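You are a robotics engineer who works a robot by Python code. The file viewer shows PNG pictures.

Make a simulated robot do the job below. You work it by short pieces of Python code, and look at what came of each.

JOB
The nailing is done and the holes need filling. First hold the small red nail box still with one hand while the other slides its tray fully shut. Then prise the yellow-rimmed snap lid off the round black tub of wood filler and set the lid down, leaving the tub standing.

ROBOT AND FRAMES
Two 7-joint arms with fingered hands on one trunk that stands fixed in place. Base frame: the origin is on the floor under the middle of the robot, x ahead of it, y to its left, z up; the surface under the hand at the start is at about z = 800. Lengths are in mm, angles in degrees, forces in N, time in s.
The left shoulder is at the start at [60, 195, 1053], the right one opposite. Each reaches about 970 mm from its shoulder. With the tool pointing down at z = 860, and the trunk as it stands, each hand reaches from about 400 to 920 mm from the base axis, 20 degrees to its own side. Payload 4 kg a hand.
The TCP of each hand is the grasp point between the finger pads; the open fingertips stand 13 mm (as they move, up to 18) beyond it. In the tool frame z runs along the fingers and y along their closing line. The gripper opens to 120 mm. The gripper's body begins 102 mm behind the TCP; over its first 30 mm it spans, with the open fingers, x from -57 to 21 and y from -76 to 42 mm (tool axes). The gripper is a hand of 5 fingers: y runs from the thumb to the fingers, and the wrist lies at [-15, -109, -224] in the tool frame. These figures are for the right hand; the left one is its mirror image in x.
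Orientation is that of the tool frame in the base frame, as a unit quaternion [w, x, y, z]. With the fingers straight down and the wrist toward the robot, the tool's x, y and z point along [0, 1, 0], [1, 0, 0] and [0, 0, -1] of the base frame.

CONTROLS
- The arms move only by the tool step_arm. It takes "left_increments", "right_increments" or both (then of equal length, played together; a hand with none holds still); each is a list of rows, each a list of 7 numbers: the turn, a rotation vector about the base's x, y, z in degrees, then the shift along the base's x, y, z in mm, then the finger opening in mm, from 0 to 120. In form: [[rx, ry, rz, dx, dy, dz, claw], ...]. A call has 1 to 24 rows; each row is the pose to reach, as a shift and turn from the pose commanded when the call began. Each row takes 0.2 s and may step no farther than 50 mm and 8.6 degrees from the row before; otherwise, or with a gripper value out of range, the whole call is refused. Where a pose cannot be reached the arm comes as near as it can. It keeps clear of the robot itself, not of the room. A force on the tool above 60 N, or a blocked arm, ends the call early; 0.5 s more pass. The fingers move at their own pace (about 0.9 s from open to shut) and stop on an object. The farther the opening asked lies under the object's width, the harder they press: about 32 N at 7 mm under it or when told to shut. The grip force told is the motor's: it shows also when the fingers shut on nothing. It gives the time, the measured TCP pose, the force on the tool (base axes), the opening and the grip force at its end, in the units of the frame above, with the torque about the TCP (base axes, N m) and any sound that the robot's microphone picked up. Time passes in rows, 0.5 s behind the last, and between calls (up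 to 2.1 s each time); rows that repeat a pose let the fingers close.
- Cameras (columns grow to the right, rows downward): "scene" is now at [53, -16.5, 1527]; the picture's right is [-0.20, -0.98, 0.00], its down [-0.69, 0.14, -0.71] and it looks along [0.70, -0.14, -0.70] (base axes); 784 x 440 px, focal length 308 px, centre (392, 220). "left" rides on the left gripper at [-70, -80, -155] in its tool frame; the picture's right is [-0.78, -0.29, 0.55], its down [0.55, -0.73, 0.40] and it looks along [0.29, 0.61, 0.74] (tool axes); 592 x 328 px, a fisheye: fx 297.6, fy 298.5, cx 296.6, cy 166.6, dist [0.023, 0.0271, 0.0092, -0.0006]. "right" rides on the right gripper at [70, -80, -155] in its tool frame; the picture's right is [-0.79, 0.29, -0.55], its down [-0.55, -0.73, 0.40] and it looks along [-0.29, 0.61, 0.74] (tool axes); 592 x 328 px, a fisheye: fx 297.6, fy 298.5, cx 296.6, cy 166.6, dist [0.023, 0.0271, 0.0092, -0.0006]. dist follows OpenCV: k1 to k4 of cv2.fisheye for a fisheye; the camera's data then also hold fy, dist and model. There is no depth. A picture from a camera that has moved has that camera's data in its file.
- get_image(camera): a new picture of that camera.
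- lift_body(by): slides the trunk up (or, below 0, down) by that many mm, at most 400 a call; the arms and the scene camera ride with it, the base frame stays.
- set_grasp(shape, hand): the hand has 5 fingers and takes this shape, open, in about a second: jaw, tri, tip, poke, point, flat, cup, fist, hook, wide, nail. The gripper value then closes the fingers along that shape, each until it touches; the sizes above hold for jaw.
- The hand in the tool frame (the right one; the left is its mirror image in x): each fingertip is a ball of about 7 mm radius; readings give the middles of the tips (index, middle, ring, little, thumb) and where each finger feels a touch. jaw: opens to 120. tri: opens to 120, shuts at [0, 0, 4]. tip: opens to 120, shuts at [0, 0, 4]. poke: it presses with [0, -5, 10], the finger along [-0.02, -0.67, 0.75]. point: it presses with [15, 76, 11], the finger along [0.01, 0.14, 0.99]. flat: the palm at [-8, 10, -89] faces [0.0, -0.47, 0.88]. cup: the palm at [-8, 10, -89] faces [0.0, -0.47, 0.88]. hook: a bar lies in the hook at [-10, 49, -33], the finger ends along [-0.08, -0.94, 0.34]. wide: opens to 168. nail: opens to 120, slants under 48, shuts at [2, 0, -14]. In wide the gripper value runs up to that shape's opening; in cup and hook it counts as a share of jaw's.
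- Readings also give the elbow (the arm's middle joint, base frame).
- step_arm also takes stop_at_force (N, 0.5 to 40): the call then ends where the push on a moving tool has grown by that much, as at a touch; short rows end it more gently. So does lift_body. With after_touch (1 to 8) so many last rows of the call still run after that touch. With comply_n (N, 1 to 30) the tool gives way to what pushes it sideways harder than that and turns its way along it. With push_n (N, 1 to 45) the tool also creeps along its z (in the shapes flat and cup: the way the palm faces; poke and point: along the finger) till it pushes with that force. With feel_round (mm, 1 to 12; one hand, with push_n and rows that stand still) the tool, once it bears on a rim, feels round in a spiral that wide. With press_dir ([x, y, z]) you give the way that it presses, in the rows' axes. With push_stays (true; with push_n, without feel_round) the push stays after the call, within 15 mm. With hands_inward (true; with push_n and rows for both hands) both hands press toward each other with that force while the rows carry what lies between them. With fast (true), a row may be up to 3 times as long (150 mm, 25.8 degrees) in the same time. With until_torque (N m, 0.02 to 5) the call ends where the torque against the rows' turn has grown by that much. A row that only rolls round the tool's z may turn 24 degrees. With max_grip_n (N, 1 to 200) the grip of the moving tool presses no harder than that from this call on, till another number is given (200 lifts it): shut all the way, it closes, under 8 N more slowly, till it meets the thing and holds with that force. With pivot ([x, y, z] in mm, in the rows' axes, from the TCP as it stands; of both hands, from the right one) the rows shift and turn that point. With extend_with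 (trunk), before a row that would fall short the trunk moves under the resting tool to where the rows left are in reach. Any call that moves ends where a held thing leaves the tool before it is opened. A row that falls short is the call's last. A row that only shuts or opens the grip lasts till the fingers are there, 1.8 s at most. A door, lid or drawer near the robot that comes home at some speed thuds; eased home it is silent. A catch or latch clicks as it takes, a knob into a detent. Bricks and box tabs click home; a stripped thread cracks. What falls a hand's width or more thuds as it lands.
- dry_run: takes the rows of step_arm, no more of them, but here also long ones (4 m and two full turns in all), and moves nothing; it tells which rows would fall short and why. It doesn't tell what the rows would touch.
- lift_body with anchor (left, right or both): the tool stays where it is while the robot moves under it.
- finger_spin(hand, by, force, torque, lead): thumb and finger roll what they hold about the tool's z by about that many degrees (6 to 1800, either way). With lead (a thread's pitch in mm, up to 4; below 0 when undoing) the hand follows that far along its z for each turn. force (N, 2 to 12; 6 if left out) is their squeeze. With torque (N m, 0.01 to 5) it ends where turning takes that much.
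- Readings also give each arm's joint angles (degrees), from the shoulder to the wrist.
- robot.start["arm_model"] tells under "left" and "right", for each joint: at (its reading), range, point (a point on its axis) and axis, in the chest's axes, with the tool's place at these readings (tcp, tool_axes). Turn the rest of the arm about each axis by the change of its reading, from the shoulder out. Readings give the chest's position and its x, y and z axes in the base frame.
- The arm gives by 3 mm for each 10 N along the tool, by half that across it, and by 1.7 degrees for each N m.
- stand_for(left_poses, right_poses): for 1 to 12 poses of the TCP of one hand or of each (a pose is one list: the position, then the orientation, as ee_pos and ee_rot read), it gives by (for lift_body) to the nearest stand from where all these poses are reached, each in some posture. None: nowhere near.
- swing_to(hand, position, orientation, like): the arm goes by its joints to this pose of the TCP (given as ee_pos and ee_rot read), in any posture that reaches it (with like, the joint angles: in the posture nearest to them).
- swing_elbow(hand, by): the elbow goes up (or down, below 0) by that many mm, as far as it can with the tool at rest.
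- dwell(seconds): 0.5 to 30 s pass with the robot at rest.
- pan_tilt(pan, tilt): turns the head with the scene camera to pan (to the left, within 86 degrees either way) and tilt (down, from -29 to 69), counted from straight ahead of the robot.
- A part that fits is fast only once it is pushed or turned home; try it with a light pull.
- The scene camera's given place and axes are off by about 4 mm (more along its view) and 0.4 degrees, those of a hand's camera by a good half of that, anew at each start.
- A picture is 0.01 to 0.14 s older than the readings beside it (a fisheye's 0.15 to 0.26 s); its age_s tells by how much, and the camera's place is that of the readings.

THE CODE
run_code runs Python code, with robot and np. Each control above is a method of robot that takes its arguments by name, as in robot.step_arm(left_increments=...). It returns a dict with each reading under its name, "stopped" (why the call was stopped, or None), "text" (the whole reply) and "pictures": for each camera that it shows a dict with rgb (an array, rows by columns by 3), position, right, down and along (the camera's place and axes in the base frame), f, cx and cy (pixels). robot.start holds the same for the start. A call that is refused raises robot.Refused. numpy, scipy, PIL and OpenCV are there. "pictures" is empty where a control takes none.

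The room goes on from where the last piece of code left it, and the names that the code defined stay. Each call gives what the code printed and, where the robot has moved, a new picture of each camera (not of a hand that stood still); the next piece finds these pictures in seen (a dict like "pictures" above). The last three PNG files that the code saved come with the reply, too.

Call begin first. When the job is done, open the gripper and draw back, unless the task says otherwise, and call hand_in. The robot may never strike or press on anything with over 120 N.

Request:
begin()

```text
The code runs in /workdir/runs/start0.
t: 0.0
left_ee_pos: [509.6, 230.9, 1077.1]
left_ee_rot: [0.0, 0.707, 0.707, 0.0]
left_ft_force: [-0.3, -0.1, -0.2]
left_ft_torque: [-0.02, -0.05, -0.01]
left_finger_gap: 119.9
left_grasp_force: 0.1
left_shape: jaw
left_fingertips: [[-6.3, 67.1, 5.1], [11.1, 66.6, 4.3], [28.2, 67.6, 0.0], [42.9, 68.6, -17.8], [0.4, -66.8, 1.8]]
left_joint angles: [-3.3, -7.6, 10.0, 127.2, -44.0, 33.8, 38.4]
left_elbow: [51.1, 310.1, 1387.6]
right_ee_pos: [593.8, -277.6, 1107.2]
right_ee_rot: [0.0, 0.707, 0.707, 0.0]
right_ft_force: [-0.3, 0.3, -0.1]
right_ft_torque: [0.02, -0.01, -0.05]
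right_finger_gap: 119.7
right_grasp_force: 0.0
right_shape: jaw
right_fingertips: [[6.7, 67.0, 4.5], [-10.8, 66.6, 4.9], [-27.4, 68.4, -0.1], [-42.3, 69.0, -18.4], [0.3, -67.0, 2.0]]
right_joint angles: [-0.8, 4.1, 7.1, 106.4, -35.6, 38.3, 23.2]
right_elbow: [122.5, -305.7, 1381.2]
trunk travel left (down, up): [-475.0, 115.0]
chest position: [1.7, -0.2, 1052.8]
chest axes: [[1.0, -0.0002, -0.0012], [0.0002, 1.0, 0.0001], [0.0012, -0.0001, 1.0]]
head pan, tilt: [-11.4, 44.4]
at 0 s; pictures: scene, right, left
```

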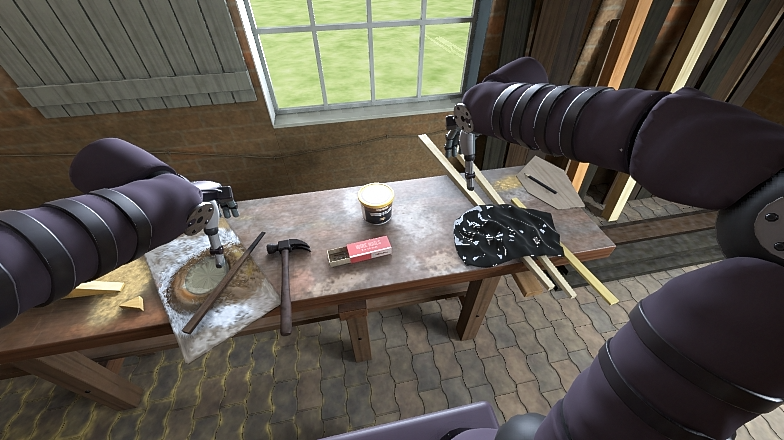

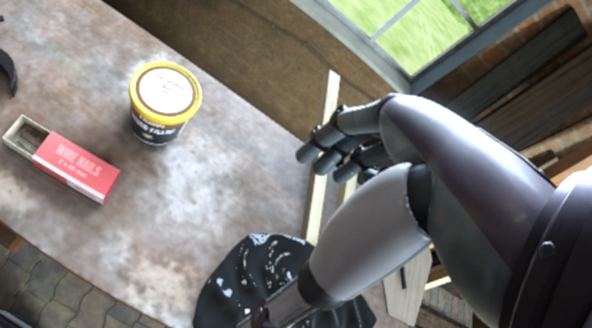

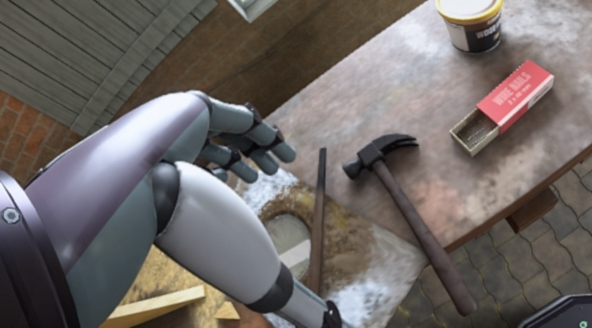

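```python
import numpy as np, cv2
from PIL import Image
S=robot.start
print(S.keys())
for k,p in S['pictures'].items():
    print(k,{a:b for a,b in p.items() if a!='rgb'})
print(S['arm_model'])
def crop(p,box,s,name):
    im=Image.fromarray(np.asarray(p['rgb']).astype(np.uint8)).crop(box)
    im=im.resize((im.width*s,im.height*s),Image.BICUBIC); im.save(name)
crop(S['pictures']['scene'],(300,165,430,285),7,'a.png')
crop(S['pictures']['right'],(0,40,220,220),5,'b.png')
crop(S['pictures']['left'],(400,0,592,180),5,'c.png')
```

```text
dict_keys(['stopped', 'text', 't', 'left_ee_pos', 'left_ee_rot', 'left_ft_force', 'left_ft_torque', 'left_finger_gap', 'left_grasp_force', 'left_shape', 'left_fingertips', 'left_joint angles', 'left_elbow', 'right_ee_pos', 'right_ee_rot', 'right_ft_force', 'right_ft_torque', 'right_finger_gap', 'right_grasp_force', 'right_shape', 'right_fingertips', 'right_joint angles', 'right_elbow', 'trunk travel left (down, up)', 'chest position', 'chest axes', 'head pan, tilt', 'pictures', 'arm_model'])
scene {'position': array([  53. ,  -16.5, 1527. ]), 'right': array([-1.983e-01, -9.801e-01,  2.000e-04]), 'down': array([-0.6867,  0.1388, -0.7135]), 'along': array([ 0.6993, -0.1416, -0.7006]), 'f': 308.3, 'cx': 392.0, 'cy': 220.0, 'age_s': 0.034}
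right {'position': array([ 514. , -207.5, 1260.2]), 'right': array([ 0.2896, -0.7848,  0.5479]), 'down': array([-0.7346, -0.5492, -0.3984]), 'along': array([ 0.6136, -0.2871, -0.7356]), 'f': 297.6, 'cx': 296.6, 'cy': 166.6, 'fy': 298.5, 'dist': array([ 0.023 ,  0.0271,  0.0092, -0.0006]), 'model': 'fisheye', 'age_s': 0.233}
left {'position': array([ 430.6,  160.6, 1233.2]), 'right': array([-0.2922, -0.7846, -0.5468]), 'down': array([-0.735 ,  0.5501, -0.3966]), 'along': array([ 0.6119,  0.2861, -0.7373]), 'f': 297.6, 'cx': 296.6, 'cy': 166.6, 'fy': 298.5, 'dist': array([ 0.023 ,  0.0271,  0.0092, -0.0006]), 'model': 'fisheye', 'age_s': 0.233}
{'left': {'at': [-3.3, -7.62, 9.97, 127.21, -44.01, 33.79, 38.39], 'range': [[-129.0, 129.0], [-84.0, 118.0], [-147.0, 147.0], [2.0, 147.0], [-164.0, 164.0], [-115.0, 115.0], [-172.0, 172.0]], 'point': [[58.9, 137.7, -155.8], [58.7, 194.7, 0.3], [44.6, 231.4, 98.5], [48.0, 310.6, 335.0], [162.0, 278.0, 322.2], [398.3, 245.7, 250.2], [440.5, 245.7, 194.4]], 'axis': [[-0.0012, 0.343, 0.9394], [0.058, 0.9378, -0.3423], [0.1336, -0.3471, -0.9283], [0.2284, 0.9222, -0.312], [-0.8488, 0.3456, 0.4001], [0.4956, 0.7838, 0.3743], [-0.603, 0.0002, 0.7978]], 'slides': [False, False, False, False, False, False, False], 'tcp': [507.2, 230.7, 26.7], 'tool_axes': [[0.0001, 1.0, -0.0002], [1.0, -0.0001, 0.0014], [0.0014, -0.0002, -1.0]]}, 'right': {'at': [-0.79, 4.11, 7.1, 106.44, -35.59, 38.26, 23.18], 'range': [[-129.0, 129.0], [-84.0, 118.0], [-147.0, 147.0], [2.0, 147.0], [-164.0, 164.0], [-115.0, 115.0], [-172.0, 172.0]], 'point': [[58.9, -137.6, -155.7], [58.7, -194.6, 0.4], [66.2, -230.6, 99.4], [120.8, -308.9, 329.9], [238.9, -292.0, 331.5], [482.3, -293.1, 278.8], [524.6, -293.1, 223.0]], 'axis': [[0.0012, 0.3428, -0.9394], [-0.0142, 0.9393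, 0.3428], [0.0706, -0.341, 0.9374], [-0.1374, 0.9275, 0.3478], [0.9276, 0.2436, -0.2832], [-0.3139, 0.9193, -0.2374], [0.603, -0.0001, -0.7978]], 'slides': [False, False, False, False, False, False, False], 'tcp': [591.3, -278.1, 55.3], 'tool_axes': [[0.0001, 1.0, -0.0001], [1.0, -0.0001, 0.0015], [0.0015, -0.0001, -1.0]]}}
at 0 s; pictures: a.png, b.png, c.png
```

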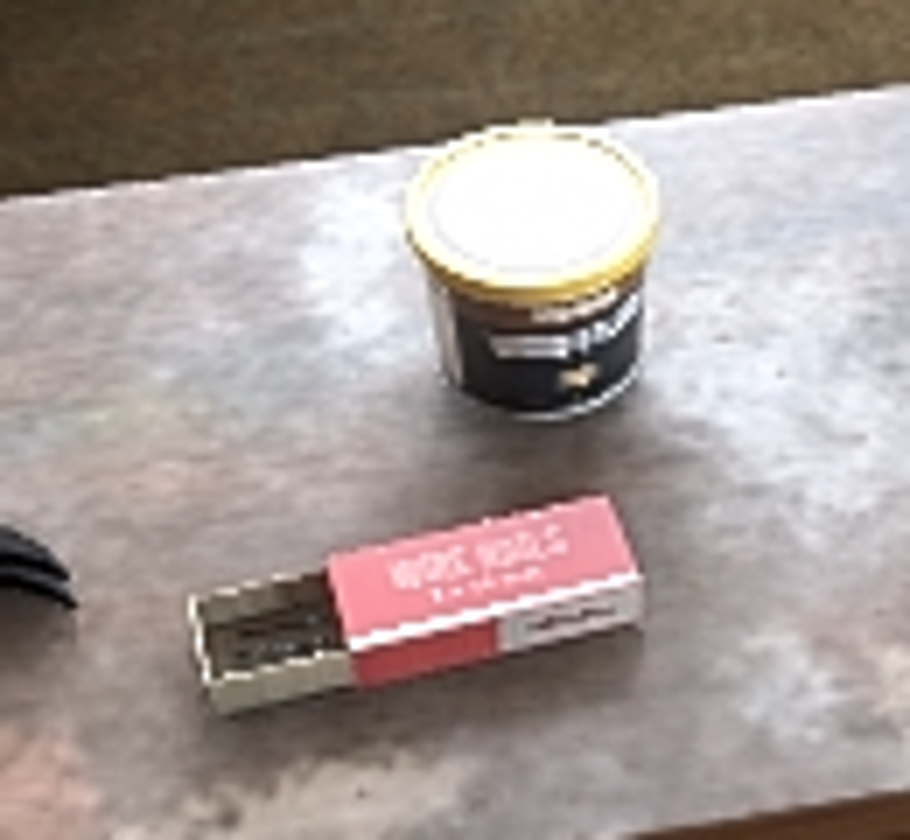

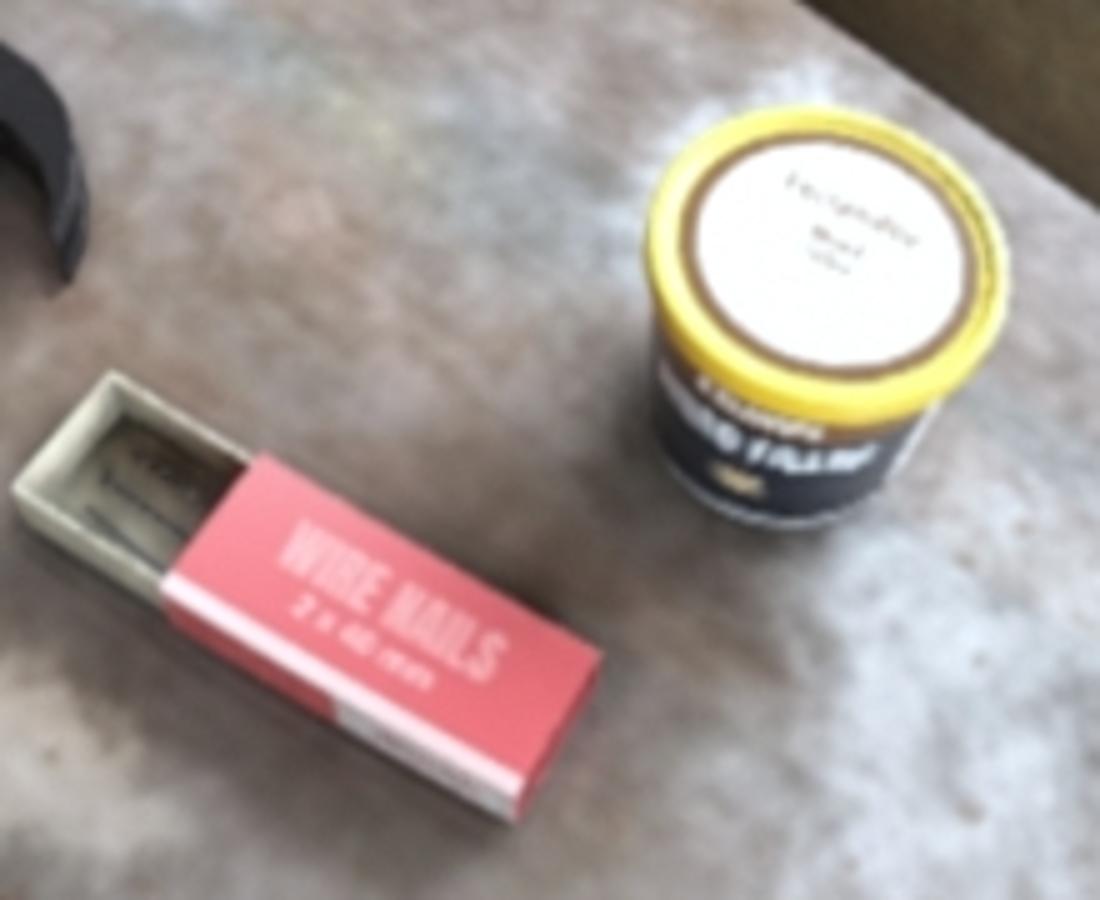

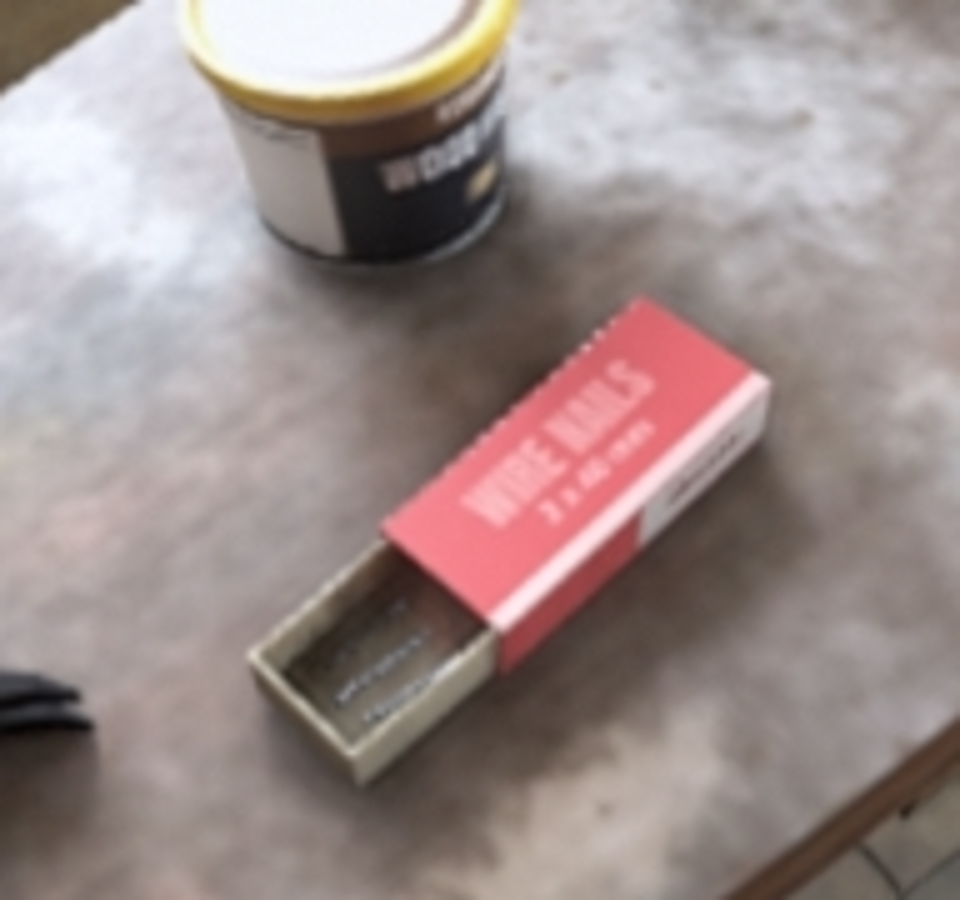

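```python
from scipy.spatial.transform import Rotation as Rot
from scipy.optimize import least_squares
np.set_printoptions(precision=1,suppress=True,linewidth=160)
def ray(p,u,v):
    if p.get('model')=='fisheye':
        K=np.array([[p['f'],0,p['cx']],[0,p['fy'],p['cy']],[0,0,1]])
        x=(u-p['cx'])/p['f']; y=(v-p['cy'])/p['fy']; td=np.hypot(x,y); k=p['dist']; t=td
        for i in range(30):
            t=t-(t*(1+k[0]*t**2+k[1]*t**4+k[2]*t**6+k[3]*t**8)-td)/(1+3*k[0]*t**2+5*k[1]*t**4+7*k[2]*t**6+9*k[3]*t**8)
        c=np.array([np.sin(t)*x/td,np.sin(t)*y/td,np.cos(t)])
    else:
        c=np.array([(u-p['cx'])/p['f'],(v-p['cy'])/p['f'],1.]); c/=np.linalg.norm(c)
    d=c[0]*np.array(p['right'])+c[1]*np.array(p['down'])+c[2]*np.array(p['along'])
    return np.array(p['position'],float),d/np.linalg.norm(d)
def proj(p,X):
    X=np.atleast_2d(np.array(X,float))-np.array(p['position'])
    x=X@np.array(p['right']);y=X@np.array(p['down']);z=X@np.array(p['along'])
    if p.get('model')=='fisheye':
        r=np.hypot(x,y); t=np.arctan2(r,z);k=p['dist']
        td=t*(1+k[0]*t**2+k[1]*t**4+k[2]*t**6+k[3]*t**8)
        return np.c_[p['cx']+p['f']*td*x/r,p['cy']+p['fy']*td*y/r]
    return np.c_[p['cx']+p['f']*x/z,p['cy']+p['f']*y/z]
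def onz(p,u,v,z):
    o,d=ray(p,u,v); return o+d*(z-o[2])/d[2]
def tri(obs):
    A=np.zeros((3,3));b=np.zeros(3);rs=[ray(*o) for o in obs]
    for o,d in rs:
        M=np.eye(3)-np.outer(d,d);A+=M;b+=M@o
    X=np.linalg.solve(A,b)
    return X,np.array([np.linalg.norm(np.cross(X-o,d)) for o,d in rs])
P=S['pictures']
sc=lambda u,v:(P['scene'],300+u/7-.5,165+v/7-.5)
ri=lambda u,v:(P['right'],0+u/5-.5,40+v/5-.5)
le=lambda u,v:(P['left'],400+u/5-.5,v/5-.5)
print('sleeve far-left',tri([sc(328,555),ri(262,452),le(383,523)]))
print('sleeve near-left',tri([sc(350,648),ri(163,585),le(497,628)]))
print('sleeve far-right',tri([sc(607,494),ri(603,655),le(642,296)]))
print('sleeve near-right',tri([sc(640,578),ri(520,795),le(770,382)]))
print('tray far',tri([sc(190,597),ri(112,372),le(250,655)]))
print('tray near',tri([sc(211,686),ri(12,490),le(357,757)]))
print('tray near bottom',tri([sc(220,714),le(362,785)]))
print('sleeve near right bottom',tri([sc(641,622),ri(514,824),le(765,432)]))
print('lid c',tri([sc(532,205),ri(830,252)]))
```

```text
sleeve far-left (array([664.3,   2.4, 833.7]), array([8.8, 3.1, 6.9]))
sleeve near-left (array([615.5,  -1.8, 830.6]), array([8.4, 2.8, 6.9]))
sleeve far-right (array([ 676.6, -120.3,  831.6]), array([8.8, 3.4, 6.4]))
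sleeve near-right (array([ 626.5, -125.1,  832. ]), array([8.7, 2.4, 7. ]))
tray far (array([656.7,  61.1, 828.8]), array([8.7, 3. , 7.3]))
tray near (array([609.6,  55.6, 828.4]), array([8.3, 2. , 7.3]))
tray near bottom (array([614.2,  54.5, 803.4]), array([7.9, 7.9]))
sleeve near right bottom (array([ 624. , -124.6,  808.4]), array([7.8, 2.3, 6. ]))
lid c (array([ 776.3, -113.2,  921.8]), array([2.6, 2.6]))
at 0 s; pictures: none, as the robot has not moved
```

```python
last=dict(S)
def upd(r):
    global last
    last=dict(last); last.update({k:v for k,v in r.items() if k!='pictures'}); return r
def q2R(q): return Rot.from_quat([q[1],q[2],q[3],q[0]])
def R2q(R):
    q=R.as_quat(); return [float(q[3]),float(q[0]),float(q[1]),float(q[2])]
def pose(h): return np.array(last[h+'_ee_pos'],float),q2R(last[h+'_ee_rot'])
R0=Rot.from_matrix(np.array([[0,1,0],[1,0,0],[0,0,-1]]).T)
def rz(a): return Rot.from_euler('z',a,degrees=True)
def ry(a): return Rot.from_euler('y',a,degrees=True)
def rx(a): return Rot.from_euler('x',a,degrees=True)
gapc={'left':120.,'right':120.}
def mkrows(h,pos=None,R=None,gap=None,n=None,step=30,astep=6):
    p0,r0=pose(h)
    d=np.zeros(3) if pos is None else np.array(pos,float)-p0
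    rv=np.zeros(3) if R is None else (R*r0.inv()).as_rotvec(degrees=True)
    if n is None: n=int(max(1,np.ceil(np.linalg.norm(d)/step),np.ceil(np.linalg.norm(rv)/astep)))
    g=gapc[h] if gap is None else gap
    return [[*map(float,rv*i/n),*map(float,d*i/n),float(g)] for i in range(1,n+1)]
def show(r,hs=('left','right')):
    print('t',r.get('t'),'stopped:',r.get('stopped'))
    for h in hs:
        if h+'_ee_pos' in r:
            print(' ',h,'pos',r[h+'_ee_pos'],'rot',r[h+'_ee_rot'],'F',r[h+'_ft_force'],'T',r[h+'_ft_torque'],'gap',r[h+'_finger_gap'],'grip',r[h+'_grasp_force'])
    for k in r:
        if 'sound' in k or 'touch' in k or 'heard' in k or 'mean' in k: print('  ',k,r[k])
def go(h,pos=None,R=None,gap=None,n=None,step=30,astep=6,hold=0,v=True,**kw):
    rows=mkrows(h,pos,R,gap,n,step,astep); rows+= [rows[-1]]*hold
    assert len(rows)<=24,len(rows)
    if gap is not None: gapc[h]=gap
    r=upd(robot.step_arm(**{h+'_increments':rows},**kw))
    if v: show(r,(h,))
    return r
def dry(h,pos=None,R=None,gap=None,n=None):
    r=robot.dry_run(**{h+'_increments':mkrows(h,pos,R,gap,n)}); print(r['text']); return r
def img(c):
    r=robot.get_image(camera=c); return r['pictures'][c]
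def crop(p,box,s,name,pts=None,grid=False):
    box=[int(b) for b in box]
    im=Image.fromarray(np.asarray(p['rgb']).astype(np.uint8)).crop(box)
    im=np.array(im.resize((im.width*s,im.height*s),Image.BICUBIC))
    if pts is not None:
        for u,v in proj(p,pts):
            cv2.circle(im,(int((u+.5-box[0])*s),int((v+.5-box[1])*s)),2,(0,255,0),-1)
    Image.fromarray(im).save(name)
r=go('right',[720,-170,1040],R0)
print(r['text'])
r=go('left',[600,110,1000],R0)
```

```text
t 2.6 stopped: None
  right pos [718.1, -172.2, 1038.6] rot [0.0, 0.707, 0.707, 0.0] F [0.4, -0.5, -1.0] T [-0.01, 0.01, 0.02] gap 119.8 grip 0.1
t: 2.6
left_ee_pos: [509.7, 231.3, 1077.3]
left_ee_rot: [0.0, 0.707, 0.707, 0.0]
left_ft_force: [0.2, 0.2, 0.1]
left_ft_torque: [0.01, -0.03, 0.02]
left_finger_gap: 119.9
left_grasp_force: 0.1
left_shape: jaw
left_fingertips: [[-6.3, 67.1, 5.1], [11.1, 66.6, 4.3], [28.2, 67.6, 0.0], [42.9, 68.6, -17.8], [0.4, -66.8, 1.8]]
left_joint angles: [-3.3, -7.7, 10.0, 127.2, -43.9, 33.9, 38.3]
left_elbow: [47.9, 310.3, 1388.3]
right_ee_pos: [718.1, -172.2, 1038.6]
right_ee_rot: [0.0, 0.707, 0.707, 0.0]
right_ft_force: [0.4, -0.5, -1.0]
right_ft_torque: [-0.01, 0.01, 0.02]
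right_finger_gap: 119.8
right_grasp_force: 0.1
right_shape: jaw
right_fingertips: [[6.7, 67.0, 4.5], [-10.8, 66.6, 4.9], [-27.4, 68.4, -0.1], [-42.3, 69.0, -18.4], [0.3, -67.0, 2.0]]
right_joint angles: [-8.6, 28.2, 5.7, 90.7, -48.7, 36.1, 40.1]
right_elbow: [256.1, -261.9, 1340.7]
right joints allow a turn about the tool's z of: [100.0, -90.0]
trunk travel left (down, up): [-475.0, 115.0]
chest position: [2.0, 0.1, 1052.8]
chest axes: [[1.0, 0.0, -0.0017], [0.0, 1.0, -0.0002], [0.0017, 0.0002, 1.0]]
head pan, tilt: [-11.4, 44.4]
t 5.1 stopped: None
  left pos [600.7, 109.6, 1001.7] rot [0.0, 0.707, 0.707, 0.0] F [-0.3, 0.1, 0.4] T [0.0, 0.01, -0.01] gap 119.9 grip 0.0
at 5 s; pictures: scene, right, left
```

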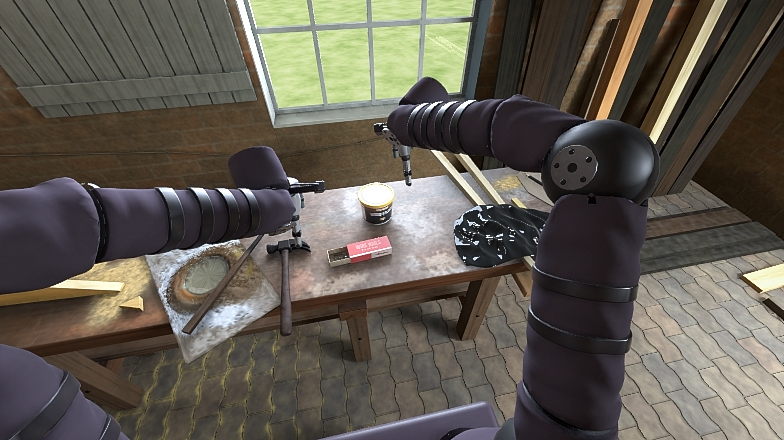

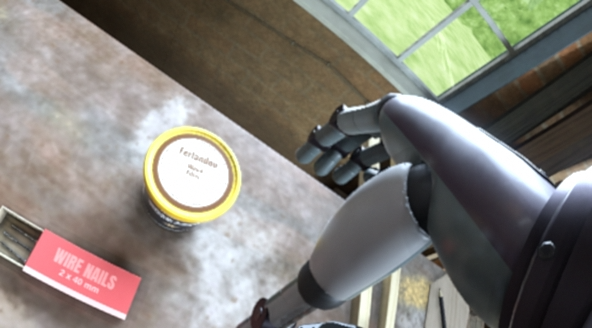

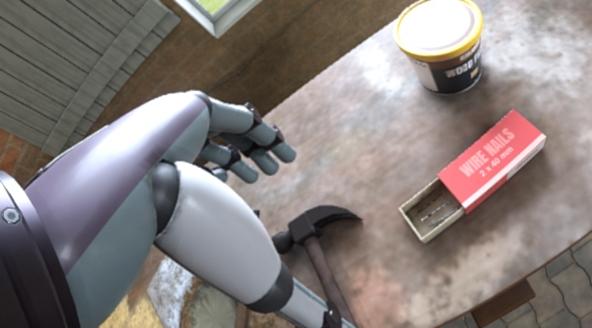

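```python
P2=dict(seen)
crop(P2['right'],(130,110,260,245),7,'a.png')
crop(P2['left'],(380,0,560,250),4,'b.png')
crop(P2['right'],(0,190,160,328),6,'c.png')
```

```text
at 5 s; pictures: a.png, b.png, c.png
```

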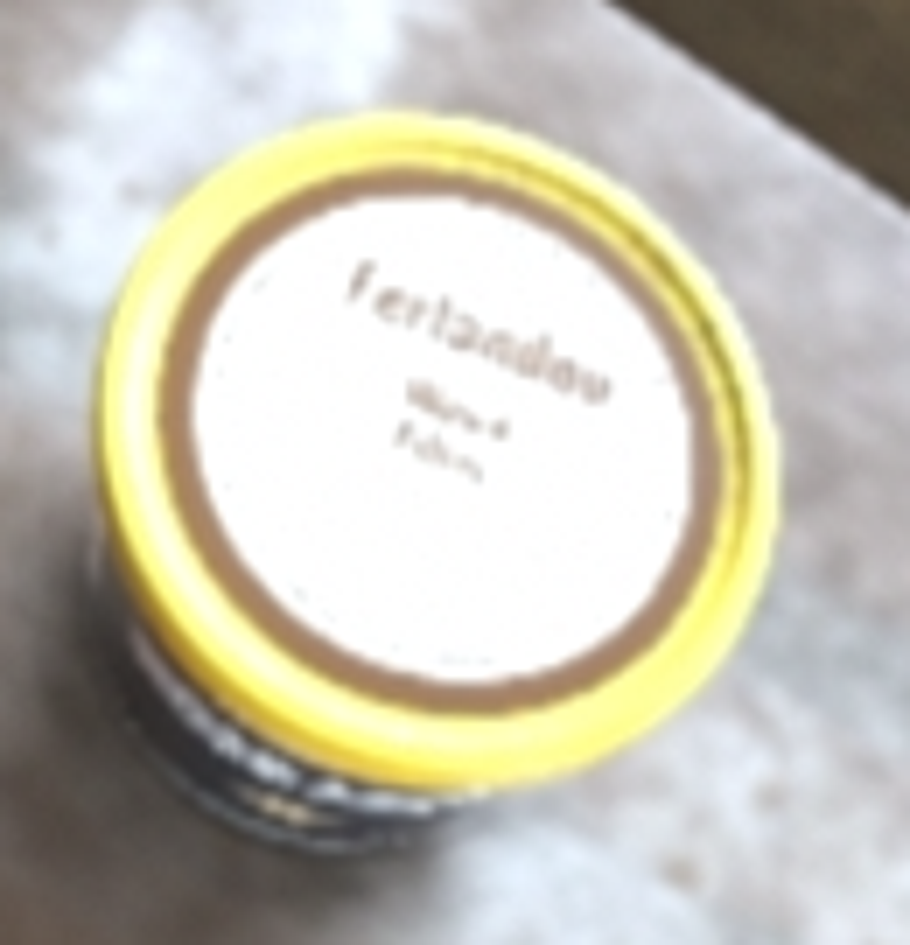

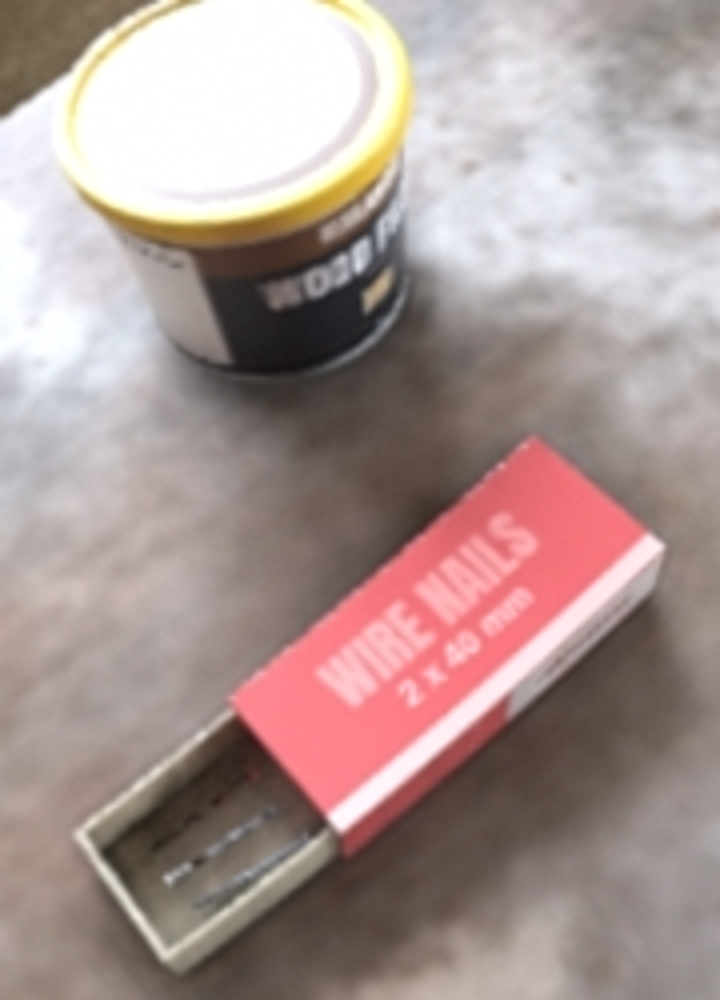

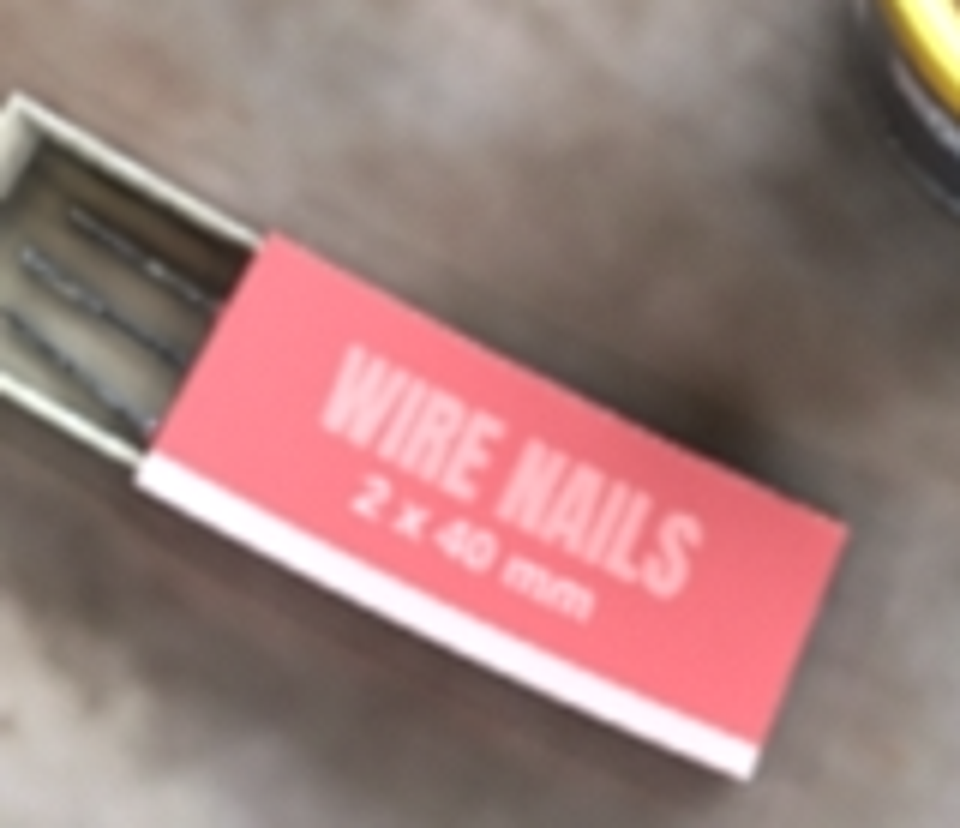

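```python
r2=lambda u,v:(P2['right'],0+u/6-.5,190+v/6-.5)
l2=lambda u,v:(P2['left'],380+u/4-.5,v/4-.5)
t2=lambda u,v:(P2['right'],130+u/7-.5,110+v/7-.5)
print('sleeve far-left',tri([ri(262,452),le(383,523),r2(272,230),l2(231,699)]))
print('sleeve near-left',tri([ri(163,585),le(497,628),r2(135,483),l2(340,833)]))
print('sleeve far-right',tri([ri(603,655),le(642,296),r2(850,530),l2(533,433)]))
print('sleeve near-right',tri([ri(520,795),le(770,382),r2(750,781),l2(665,547)]))
print('tray far',tri([ri(112,372),le(250,655),r2(15,92),l2(74,836)]))
print('tray near',tri([ri(12,490),le(357,757),l2(170,964)]))
# brown ring outer and lid outer in right pics
def yellowmask(p):
    a=np.asarray(p['rgb']).astype(float); return (a[...,0]-a[...,2]>45)&(a[...,1]-a[...,2]>45)&(a[...,0]>170)
def fitcirc(obs,x0):
    def f(x):
        res=[]
        for o in obs:
            X=onz(*o,x[2]); res.append(np.hypot(X[0]-x[0],X[1]-x[1])-x[3])
        return res
    s=least_squares(f,x0); return s.x,np.abs(s.fun).max()
# white label's edge
obs=[t2(*a) for a in [(192,420),(230,285),(320,213),(430,194),(560,235),(660,340),(692,470),(660,590),(570,665),(460,682),(330,635),(235,540)]]
obs+=[ri(*a) for a in [(697,240),(730,172),(810,141),(900,165),(963,260),(935,335),(850,367),(760,338)]]
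obs+=[l2(*a) for a in [(362,75),(335,135),(280,175),(200,190)]]
print(fitcirc(obs,[776,-113,910,40]))
obs=[t2(*a) for a in [(170,210),(270,140),(400,111),(560,145),(690,250),(765,390),(780,500),(740,640)]]
obs+=[ri(*a) for a in [(700,135),(800,104),(920,135),(995,215),(1008,270)]]
obs+=[l2(*a) for a in [(53,135),(75,70),(140,10),(390,30)]]
print(fitcirc(obs,[776,-113,910,50]))
obs=[l2(*a) for a in [(190,362),(260,379),(330,368),(390,335)]]+[t2(*a) for a in [(160,775),(240,835),(330,853),(400,840)]]+[ri(*a) for a in [(665,460),(720,510),(800,527),(860,505)]]+[le(*a) for a in [(280,245),(370,268),(450,250),(500,205)]]
print(fitcirc(obs,[776,-113,800,50]))
```

```text
sleeve far-left (array([663.6,   7. , 825.2]), array([0.7, 1.6, 0.5, 1.7]))
sleeve near-left (array([612.8,   2.4, 823.4]), array([1.8, 2.2, 1.9, 2.2]))
sleeve far-right (array([ 675.8, -117.7,  824.8]), array([0.7, 0.9, 0.9, 0.2]))
sleeve near-right (array([ 624.4, -122.6,  824.7]), array([1.7, 1. , 1.1, 1.4]))
tray far (array([656.2,  67. , 819.6]), array([1.3, 1.7, 0.9, 2.6]))
tray near (array([608.3,  61.4, 819.6]), array([1.4, 1.5, 2.7]))
(array([ 798.3, -106.7,  892.1,   42.3]), np.float64(1.5861276056818028))
(array([ 798.7, -106.2,  894.7,   56.8]), np.float64(2.736790536824401))
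(array([ 798.5, -105.4,  808.9,   52.3]), np.float64(2.2361398634981455))
at 5 s; pictures: none, as the robot has not moved
```

```python
for nm,(u,v) in dict(claw=(361,219),head=(280,243),mid=(305,228),handle=(340,310)).items(): print(nm,onz(P2['left'],u,v,815))
for nm,(u,v) in dict(edgeL=(300,300),edgeR=(450,272),backL=(300,193),backR=(440,176),bag=(455,235),bag2=(470,207),bag3=(462,264),stick=(470,200),stick2=(420,135)).items(): print(nm,onz(P['scene'],u,v,797))
ang=5.4
U=rz(ang).apply([0,1,0]); W=rz(ang).apply([1,0,0])
E=np.array([638.2,4.7,0]) # sleeve's open-end middle
RL=rz(ang)*rx(-25)*rz(-90)*R0
print(RL.as_matrix().T.round(2)*100)
RR=rz(ang)*R0
dry('left',E+U*85+[0,0,900],RL,0)
dry('left',E+U*5+[0,0,815],RL,0)
dry('right',E-U*75+[0,0,815],RR,70)
```

```text
claw [671.4 117.2 815. ]
head [703.1 240.2 815. ]
mid [703.1 194.5 815. ]
handle [579.5 188.4 815. ]
edgeL [531.2 137.5 797. ]
edgeR [ 538.7 -285.6  797. ]
backL [989.4 142.2 797. ]
backR [ 987.5 -399.3  797. ]
bag [ 673.9 -349.2  797. ]
bag2 [ 791.3 -447.   797. ]
bag3 [ 559.1 -329.8  797. ]
stick [ 827.  -461.2  797. ]
stick2 [1314.3 -406.1  797. ]
[[100.   9.  -0.]
 [  9. -90.  42.]
 [  4. -42. -91.]]
every row is in reach
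left fingertips at the last pose, as now bent (base frame): [[629.0, 26.0, 923.0], [645.0, 27.0, 923.0], [662.0, 30.0, 928.0], [677.0, 38.0, 945.0], [623.0, 149.0, 870.0]]
every row is in reach
left fingertips at the last pose, as now bent (base frame): [[636.0, -54.0, 838.0], [653.0, -52.0, 838.0], [670.0, -49.0, 843.0], [684.0, -41.0, 860.0], [631.0, 69.0, 785.0]]
every row is in reach
right fingertips at the last pose, as now bent (base frame): [[712.0, -56.0, 811.0], [714.0, -73.0, 811.0], [717.0, -90.0, 816.0], [719.0, -105.0, 834.0], [580.0, -74.0, 814.0]]
at 5 s; pictures: scene
```

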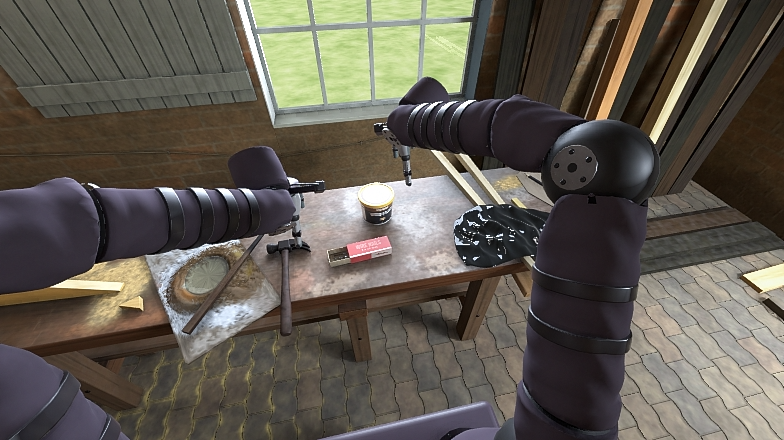

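```python
r=go('left',[625,110,960],RL,0,n=18)
r=go('left',E+U*85-W*3+[0,0,870],RL,0,step=20)
print(r['left_fingertips'],r['left_joint angles'],r['left_elbow'])
```

```text
t 10.1 stopped: None
  left pos [623.4, 110.1, 958.7] rot [0.217, 0.975, 0.044, 0.008] F [0.1, 0.3, 0.3] T [0.01, 0.0, 0.0] gap 0.0 grip 32.0
t 12.3 stopped: None
  left pos [625.8, 88.7, 872.4] rot [0.216, 0.975, 0.047, 0.012] F [0.0, -0.5, 0.1] T [-0.01, 0.07, 0.02] gap 0.0 grip 32.3
[[-9.0, -3.1, 1.7], [10.9, -0.3, 3.2], [27.2, 4.0, 0.1], [43.0, 5.4, -14.9], [-1.5, 10.2, -1.4]] [52.1, 74.0, 81.8, 95.1, -40.2, 52.3, -59.7] [298.5, 455.1, 1056.9]
at 13 s; pictures: scene, left
```

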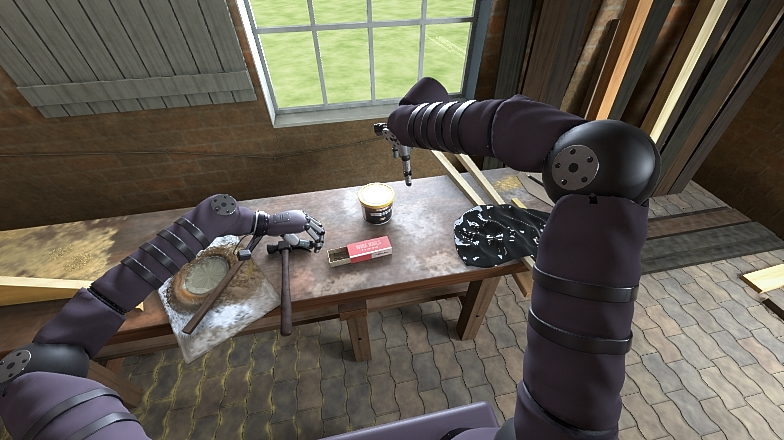

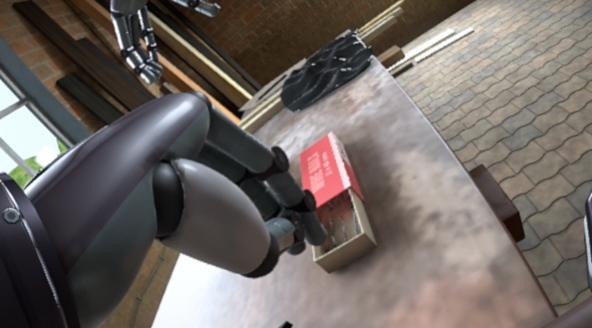

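```python
r=go('left',None,RL,25,n=3)
r=go('left',E+U*88-W*3+[0,0,835],RL,5,n=5,hold=2)
print(r['left_fingertips'])
def tips(h):
    p,R=pose(h); return p+R.apply(np.array(last[h+'_fingertips']))
print(tips('left'))
r=go('left',E+U*88-W*3+[0,0,798],RL,5,n=20,stop_at_force=2)
print(tips('left'))
print(r['text'])
```

```text
t 16.0 stopped: None
  left pos [626.6, 88.7, 871.1] rot [0.216, 0.975, 0.048, 0.012] F [0.6, 0.0, -0.7] T [-0.02, 0.0, -0.01] gap 6.5 grip 0.1
t 18.1 stopped: None
  left pos [627.0, 91.7, 835.7] rot [0.216, 0.975, 0.044, 0.007] F [0.7, 0.4, 0.6] T [-0.01, -0.02, 0.02] gap 0.0 grip 0.0
   left_mean force [-0.5, -0.21, -0.54]
   right_mean force [-0.28, -0.06, -0.24]
[[-4.5, -3.1, -1.1], [10.9, 2.8, 1.2], [27.4, 9.8, 0.3], [43.6, 13.3, -14.7], [0.6, 13.5, -4.5]]
[[622.2  94.6 835.4]
 [638.1  89.6 835.7]
 [655.1  85.2 839.4]
 [671.   89.8 854.4]
 [628.6  81.5 845.5]]
t 21.8 stopped: stopped in row 16 (left hand): the force on the tool changed by as much as was asked; the commanded pose now lies on the row's line, as far along as the tool got
  left pos [626.8, 91.5, 809.5] rot [0.216, 0.975, 0.046, 0.009] F [0.2, -0.6, 0.3] T [0.02, 0.0, -0.02] gap 0.0 grip 0.1
[[622.   94.3 809.2]
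 [637.9  89.5 809.6]
 [654.9  85.1 813.3]
 [670.8  89.8 828.3]
 [628.4  81.3 819.3]]
t: 21.8
left_ee_pos: [626.8, 91.5, 809.5]
left_ee_rot: [0.216, 0.975, 0.046, 0.009]
left_ft_force: [0.2, -0.6, 0.3]
left_ft_torque: [0.02, 0.0, -0.02]
left_finger_gap: 0.0
left_grasp_force: 0.1
left_shape: jaw
left_fingertips: [[-4.5, -3.1, -1.1], [10.9, 2.8, 1.2], [27.4, 9.8, 0.3], [43.6, 13.3, -14.7], [0.6, 13.5, -4.5]]
left_joint angles: [52.3, 78.8, 77.5, 92.7, -41.8, 51.2, -64.8]
left_elbow: [300.8, 450.4, 1023.6]
right_ee_pos: [718.2, -171.8, 1038.5]
right_ee_rot: [0.0, 0.707, 0.707, 0.0]
right_ft_force: [0.6, -0.6, -0.7]
right_ft_torque: [-0.01, 0.0, -0.02]
right_finger_gap: 119.8
right_grasp_force: 0.1
right_shape: jaw
right_fingertips: [[6.7, 67.0, 4.5], [-10.8, 66.6, 4.9], [-27.4, 68.4, -0.1], [-42.3, 69.0, -18.4], [0.3, -67.0, 2.0]]
right_joint angles: [-8.3, 28.1, 6.1, 90.9, -49.0, 36.2, 40.4]
right_elbow: [255.5, -264.0, 1340.4]
left joints allow a turn about the tool's z of: [140.0, -270.0]
trunk travel left (down, up): [-475.0, 115.0]
chest position: [2.2, 1.0, 1052.9]
chest axes: [[1.0, 0.0, -0.0025], [0.0, 1.0, -0.0005], [0.0025, 0.0005, 1.0]]
head pan, tilt: [-11.4, 44.4]
stopped in row 16 (left hand): the force on the tool changed by as much as was asked; the commanded pose now lies on the row's line, as far along as the tool got
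at 22 s; pictures: scene, left
```

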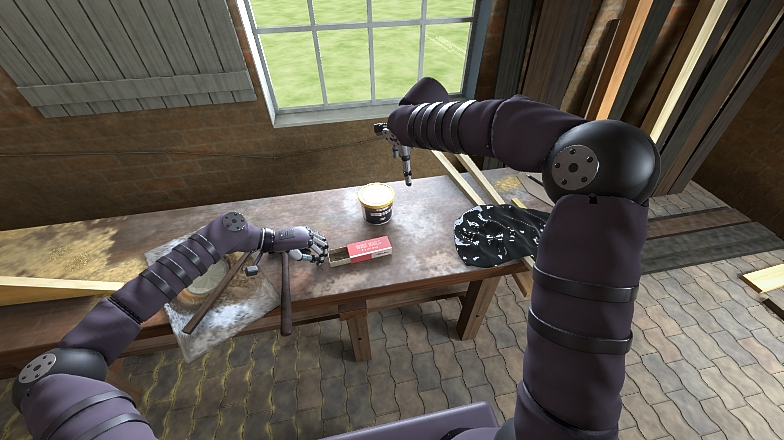

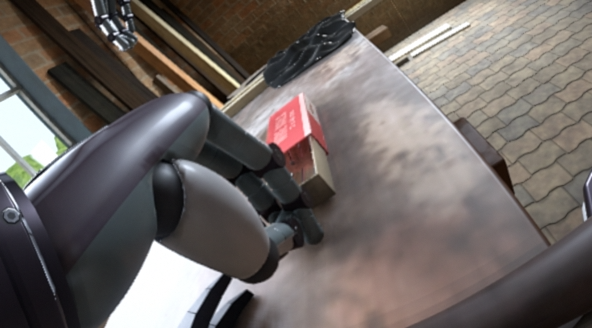

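```python
r=go('left',E+U*88-W*3+[0,0,880],RL,5,n=5)
r=go('left',None,RL,70,n=5)
print(r['left_fingertips'])
r=go('left',None,RL,10,n=5)
print(r['left_fingertips'])
r=go('right',E-U*80+[0,0,930],RR,76,step=20)
print(r['right_fingertips'])
```

```text
t 23.2 stopped: None
  left pos [626.6, 92.2, 881.9] rot [0.218, 0.975, 0.046, 0.012] F [0.3, 0.0, 0.9] T [0.02, -0.01, 0.03] gap 0.0 grip 0.0
t 24.4 stopped: None
  left pos [627.8, 92.0, 879.5] rot [0.216, 0.975, 0.047, 0.01] F [-0.2, 0.5, -0.3] T [0.01, -0.04, -0.02] gap 69.5 grip 0.1
[[-5.4, 41.9, 5.1], [10.6, 41.7, 4.8], [27.8, 42.4, 0.3], [42.6, 46.4, -14.8], [0.1, -43.0, 4.6]]
t 26.6 stopped: None
  left pos [627.8, 92.0, 879.6] rot [0.217, 0.975, 0.047, 0.008] F [0.2, 0.6, 0.0] T [-0.01, 0.0, -0.01] gap 9.2 grip 0.0
[[-6.5, 12.3, 4.8], [11.4, 12.2, 4.7], [27.5, 12.7, -0.8], [42.6, 15.2, -14.9], [-0.8, -13.8, 3.6]]
t 29.0 stopped: None
  right pos [645.8, -75.5, 931.3] rot [-0.002, 0.675, 0.738, -0.001] F [0.5, 0.2, -0.5] T [0.02, 0.03, 0.01] gap 77.0 grip 0.1
[[6.3, 45.5, 4.9], [-11.3, 44.4, 4.9], [-27.4, 45.4, 0.6], [-42.7, 47.7, -15.5], [-0.5, -45.9, 3.8]]
at 29 s; pictures: scene, right, left
```

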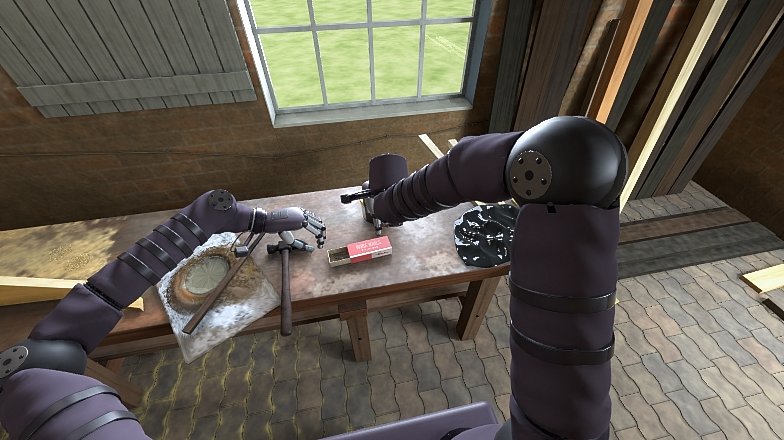

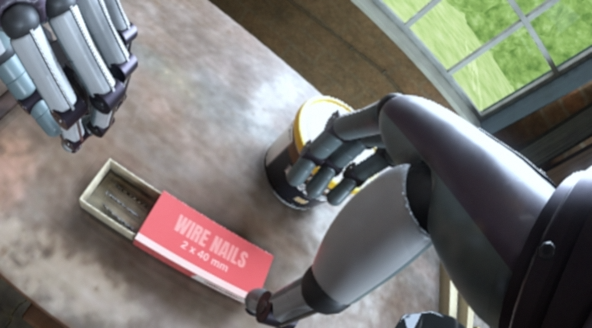

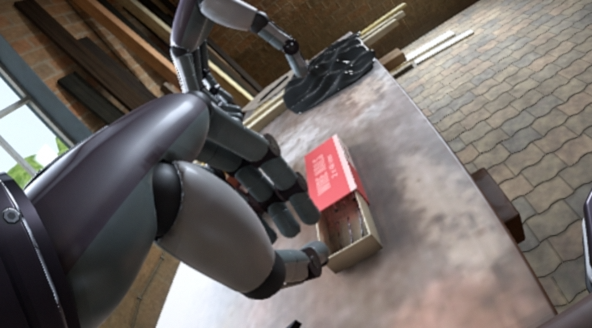

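```python
P3=dict(seen)
crop(P3['right'],(70,145,290,315),5,'a.png')
crop(P3['left'],(285,120,395,285),6,'b.png')
crop(P3['right'],(250,85,370,220),7,'c.png')
```

```text
at 29 s; pictures: a.png, b.png, c.png
```

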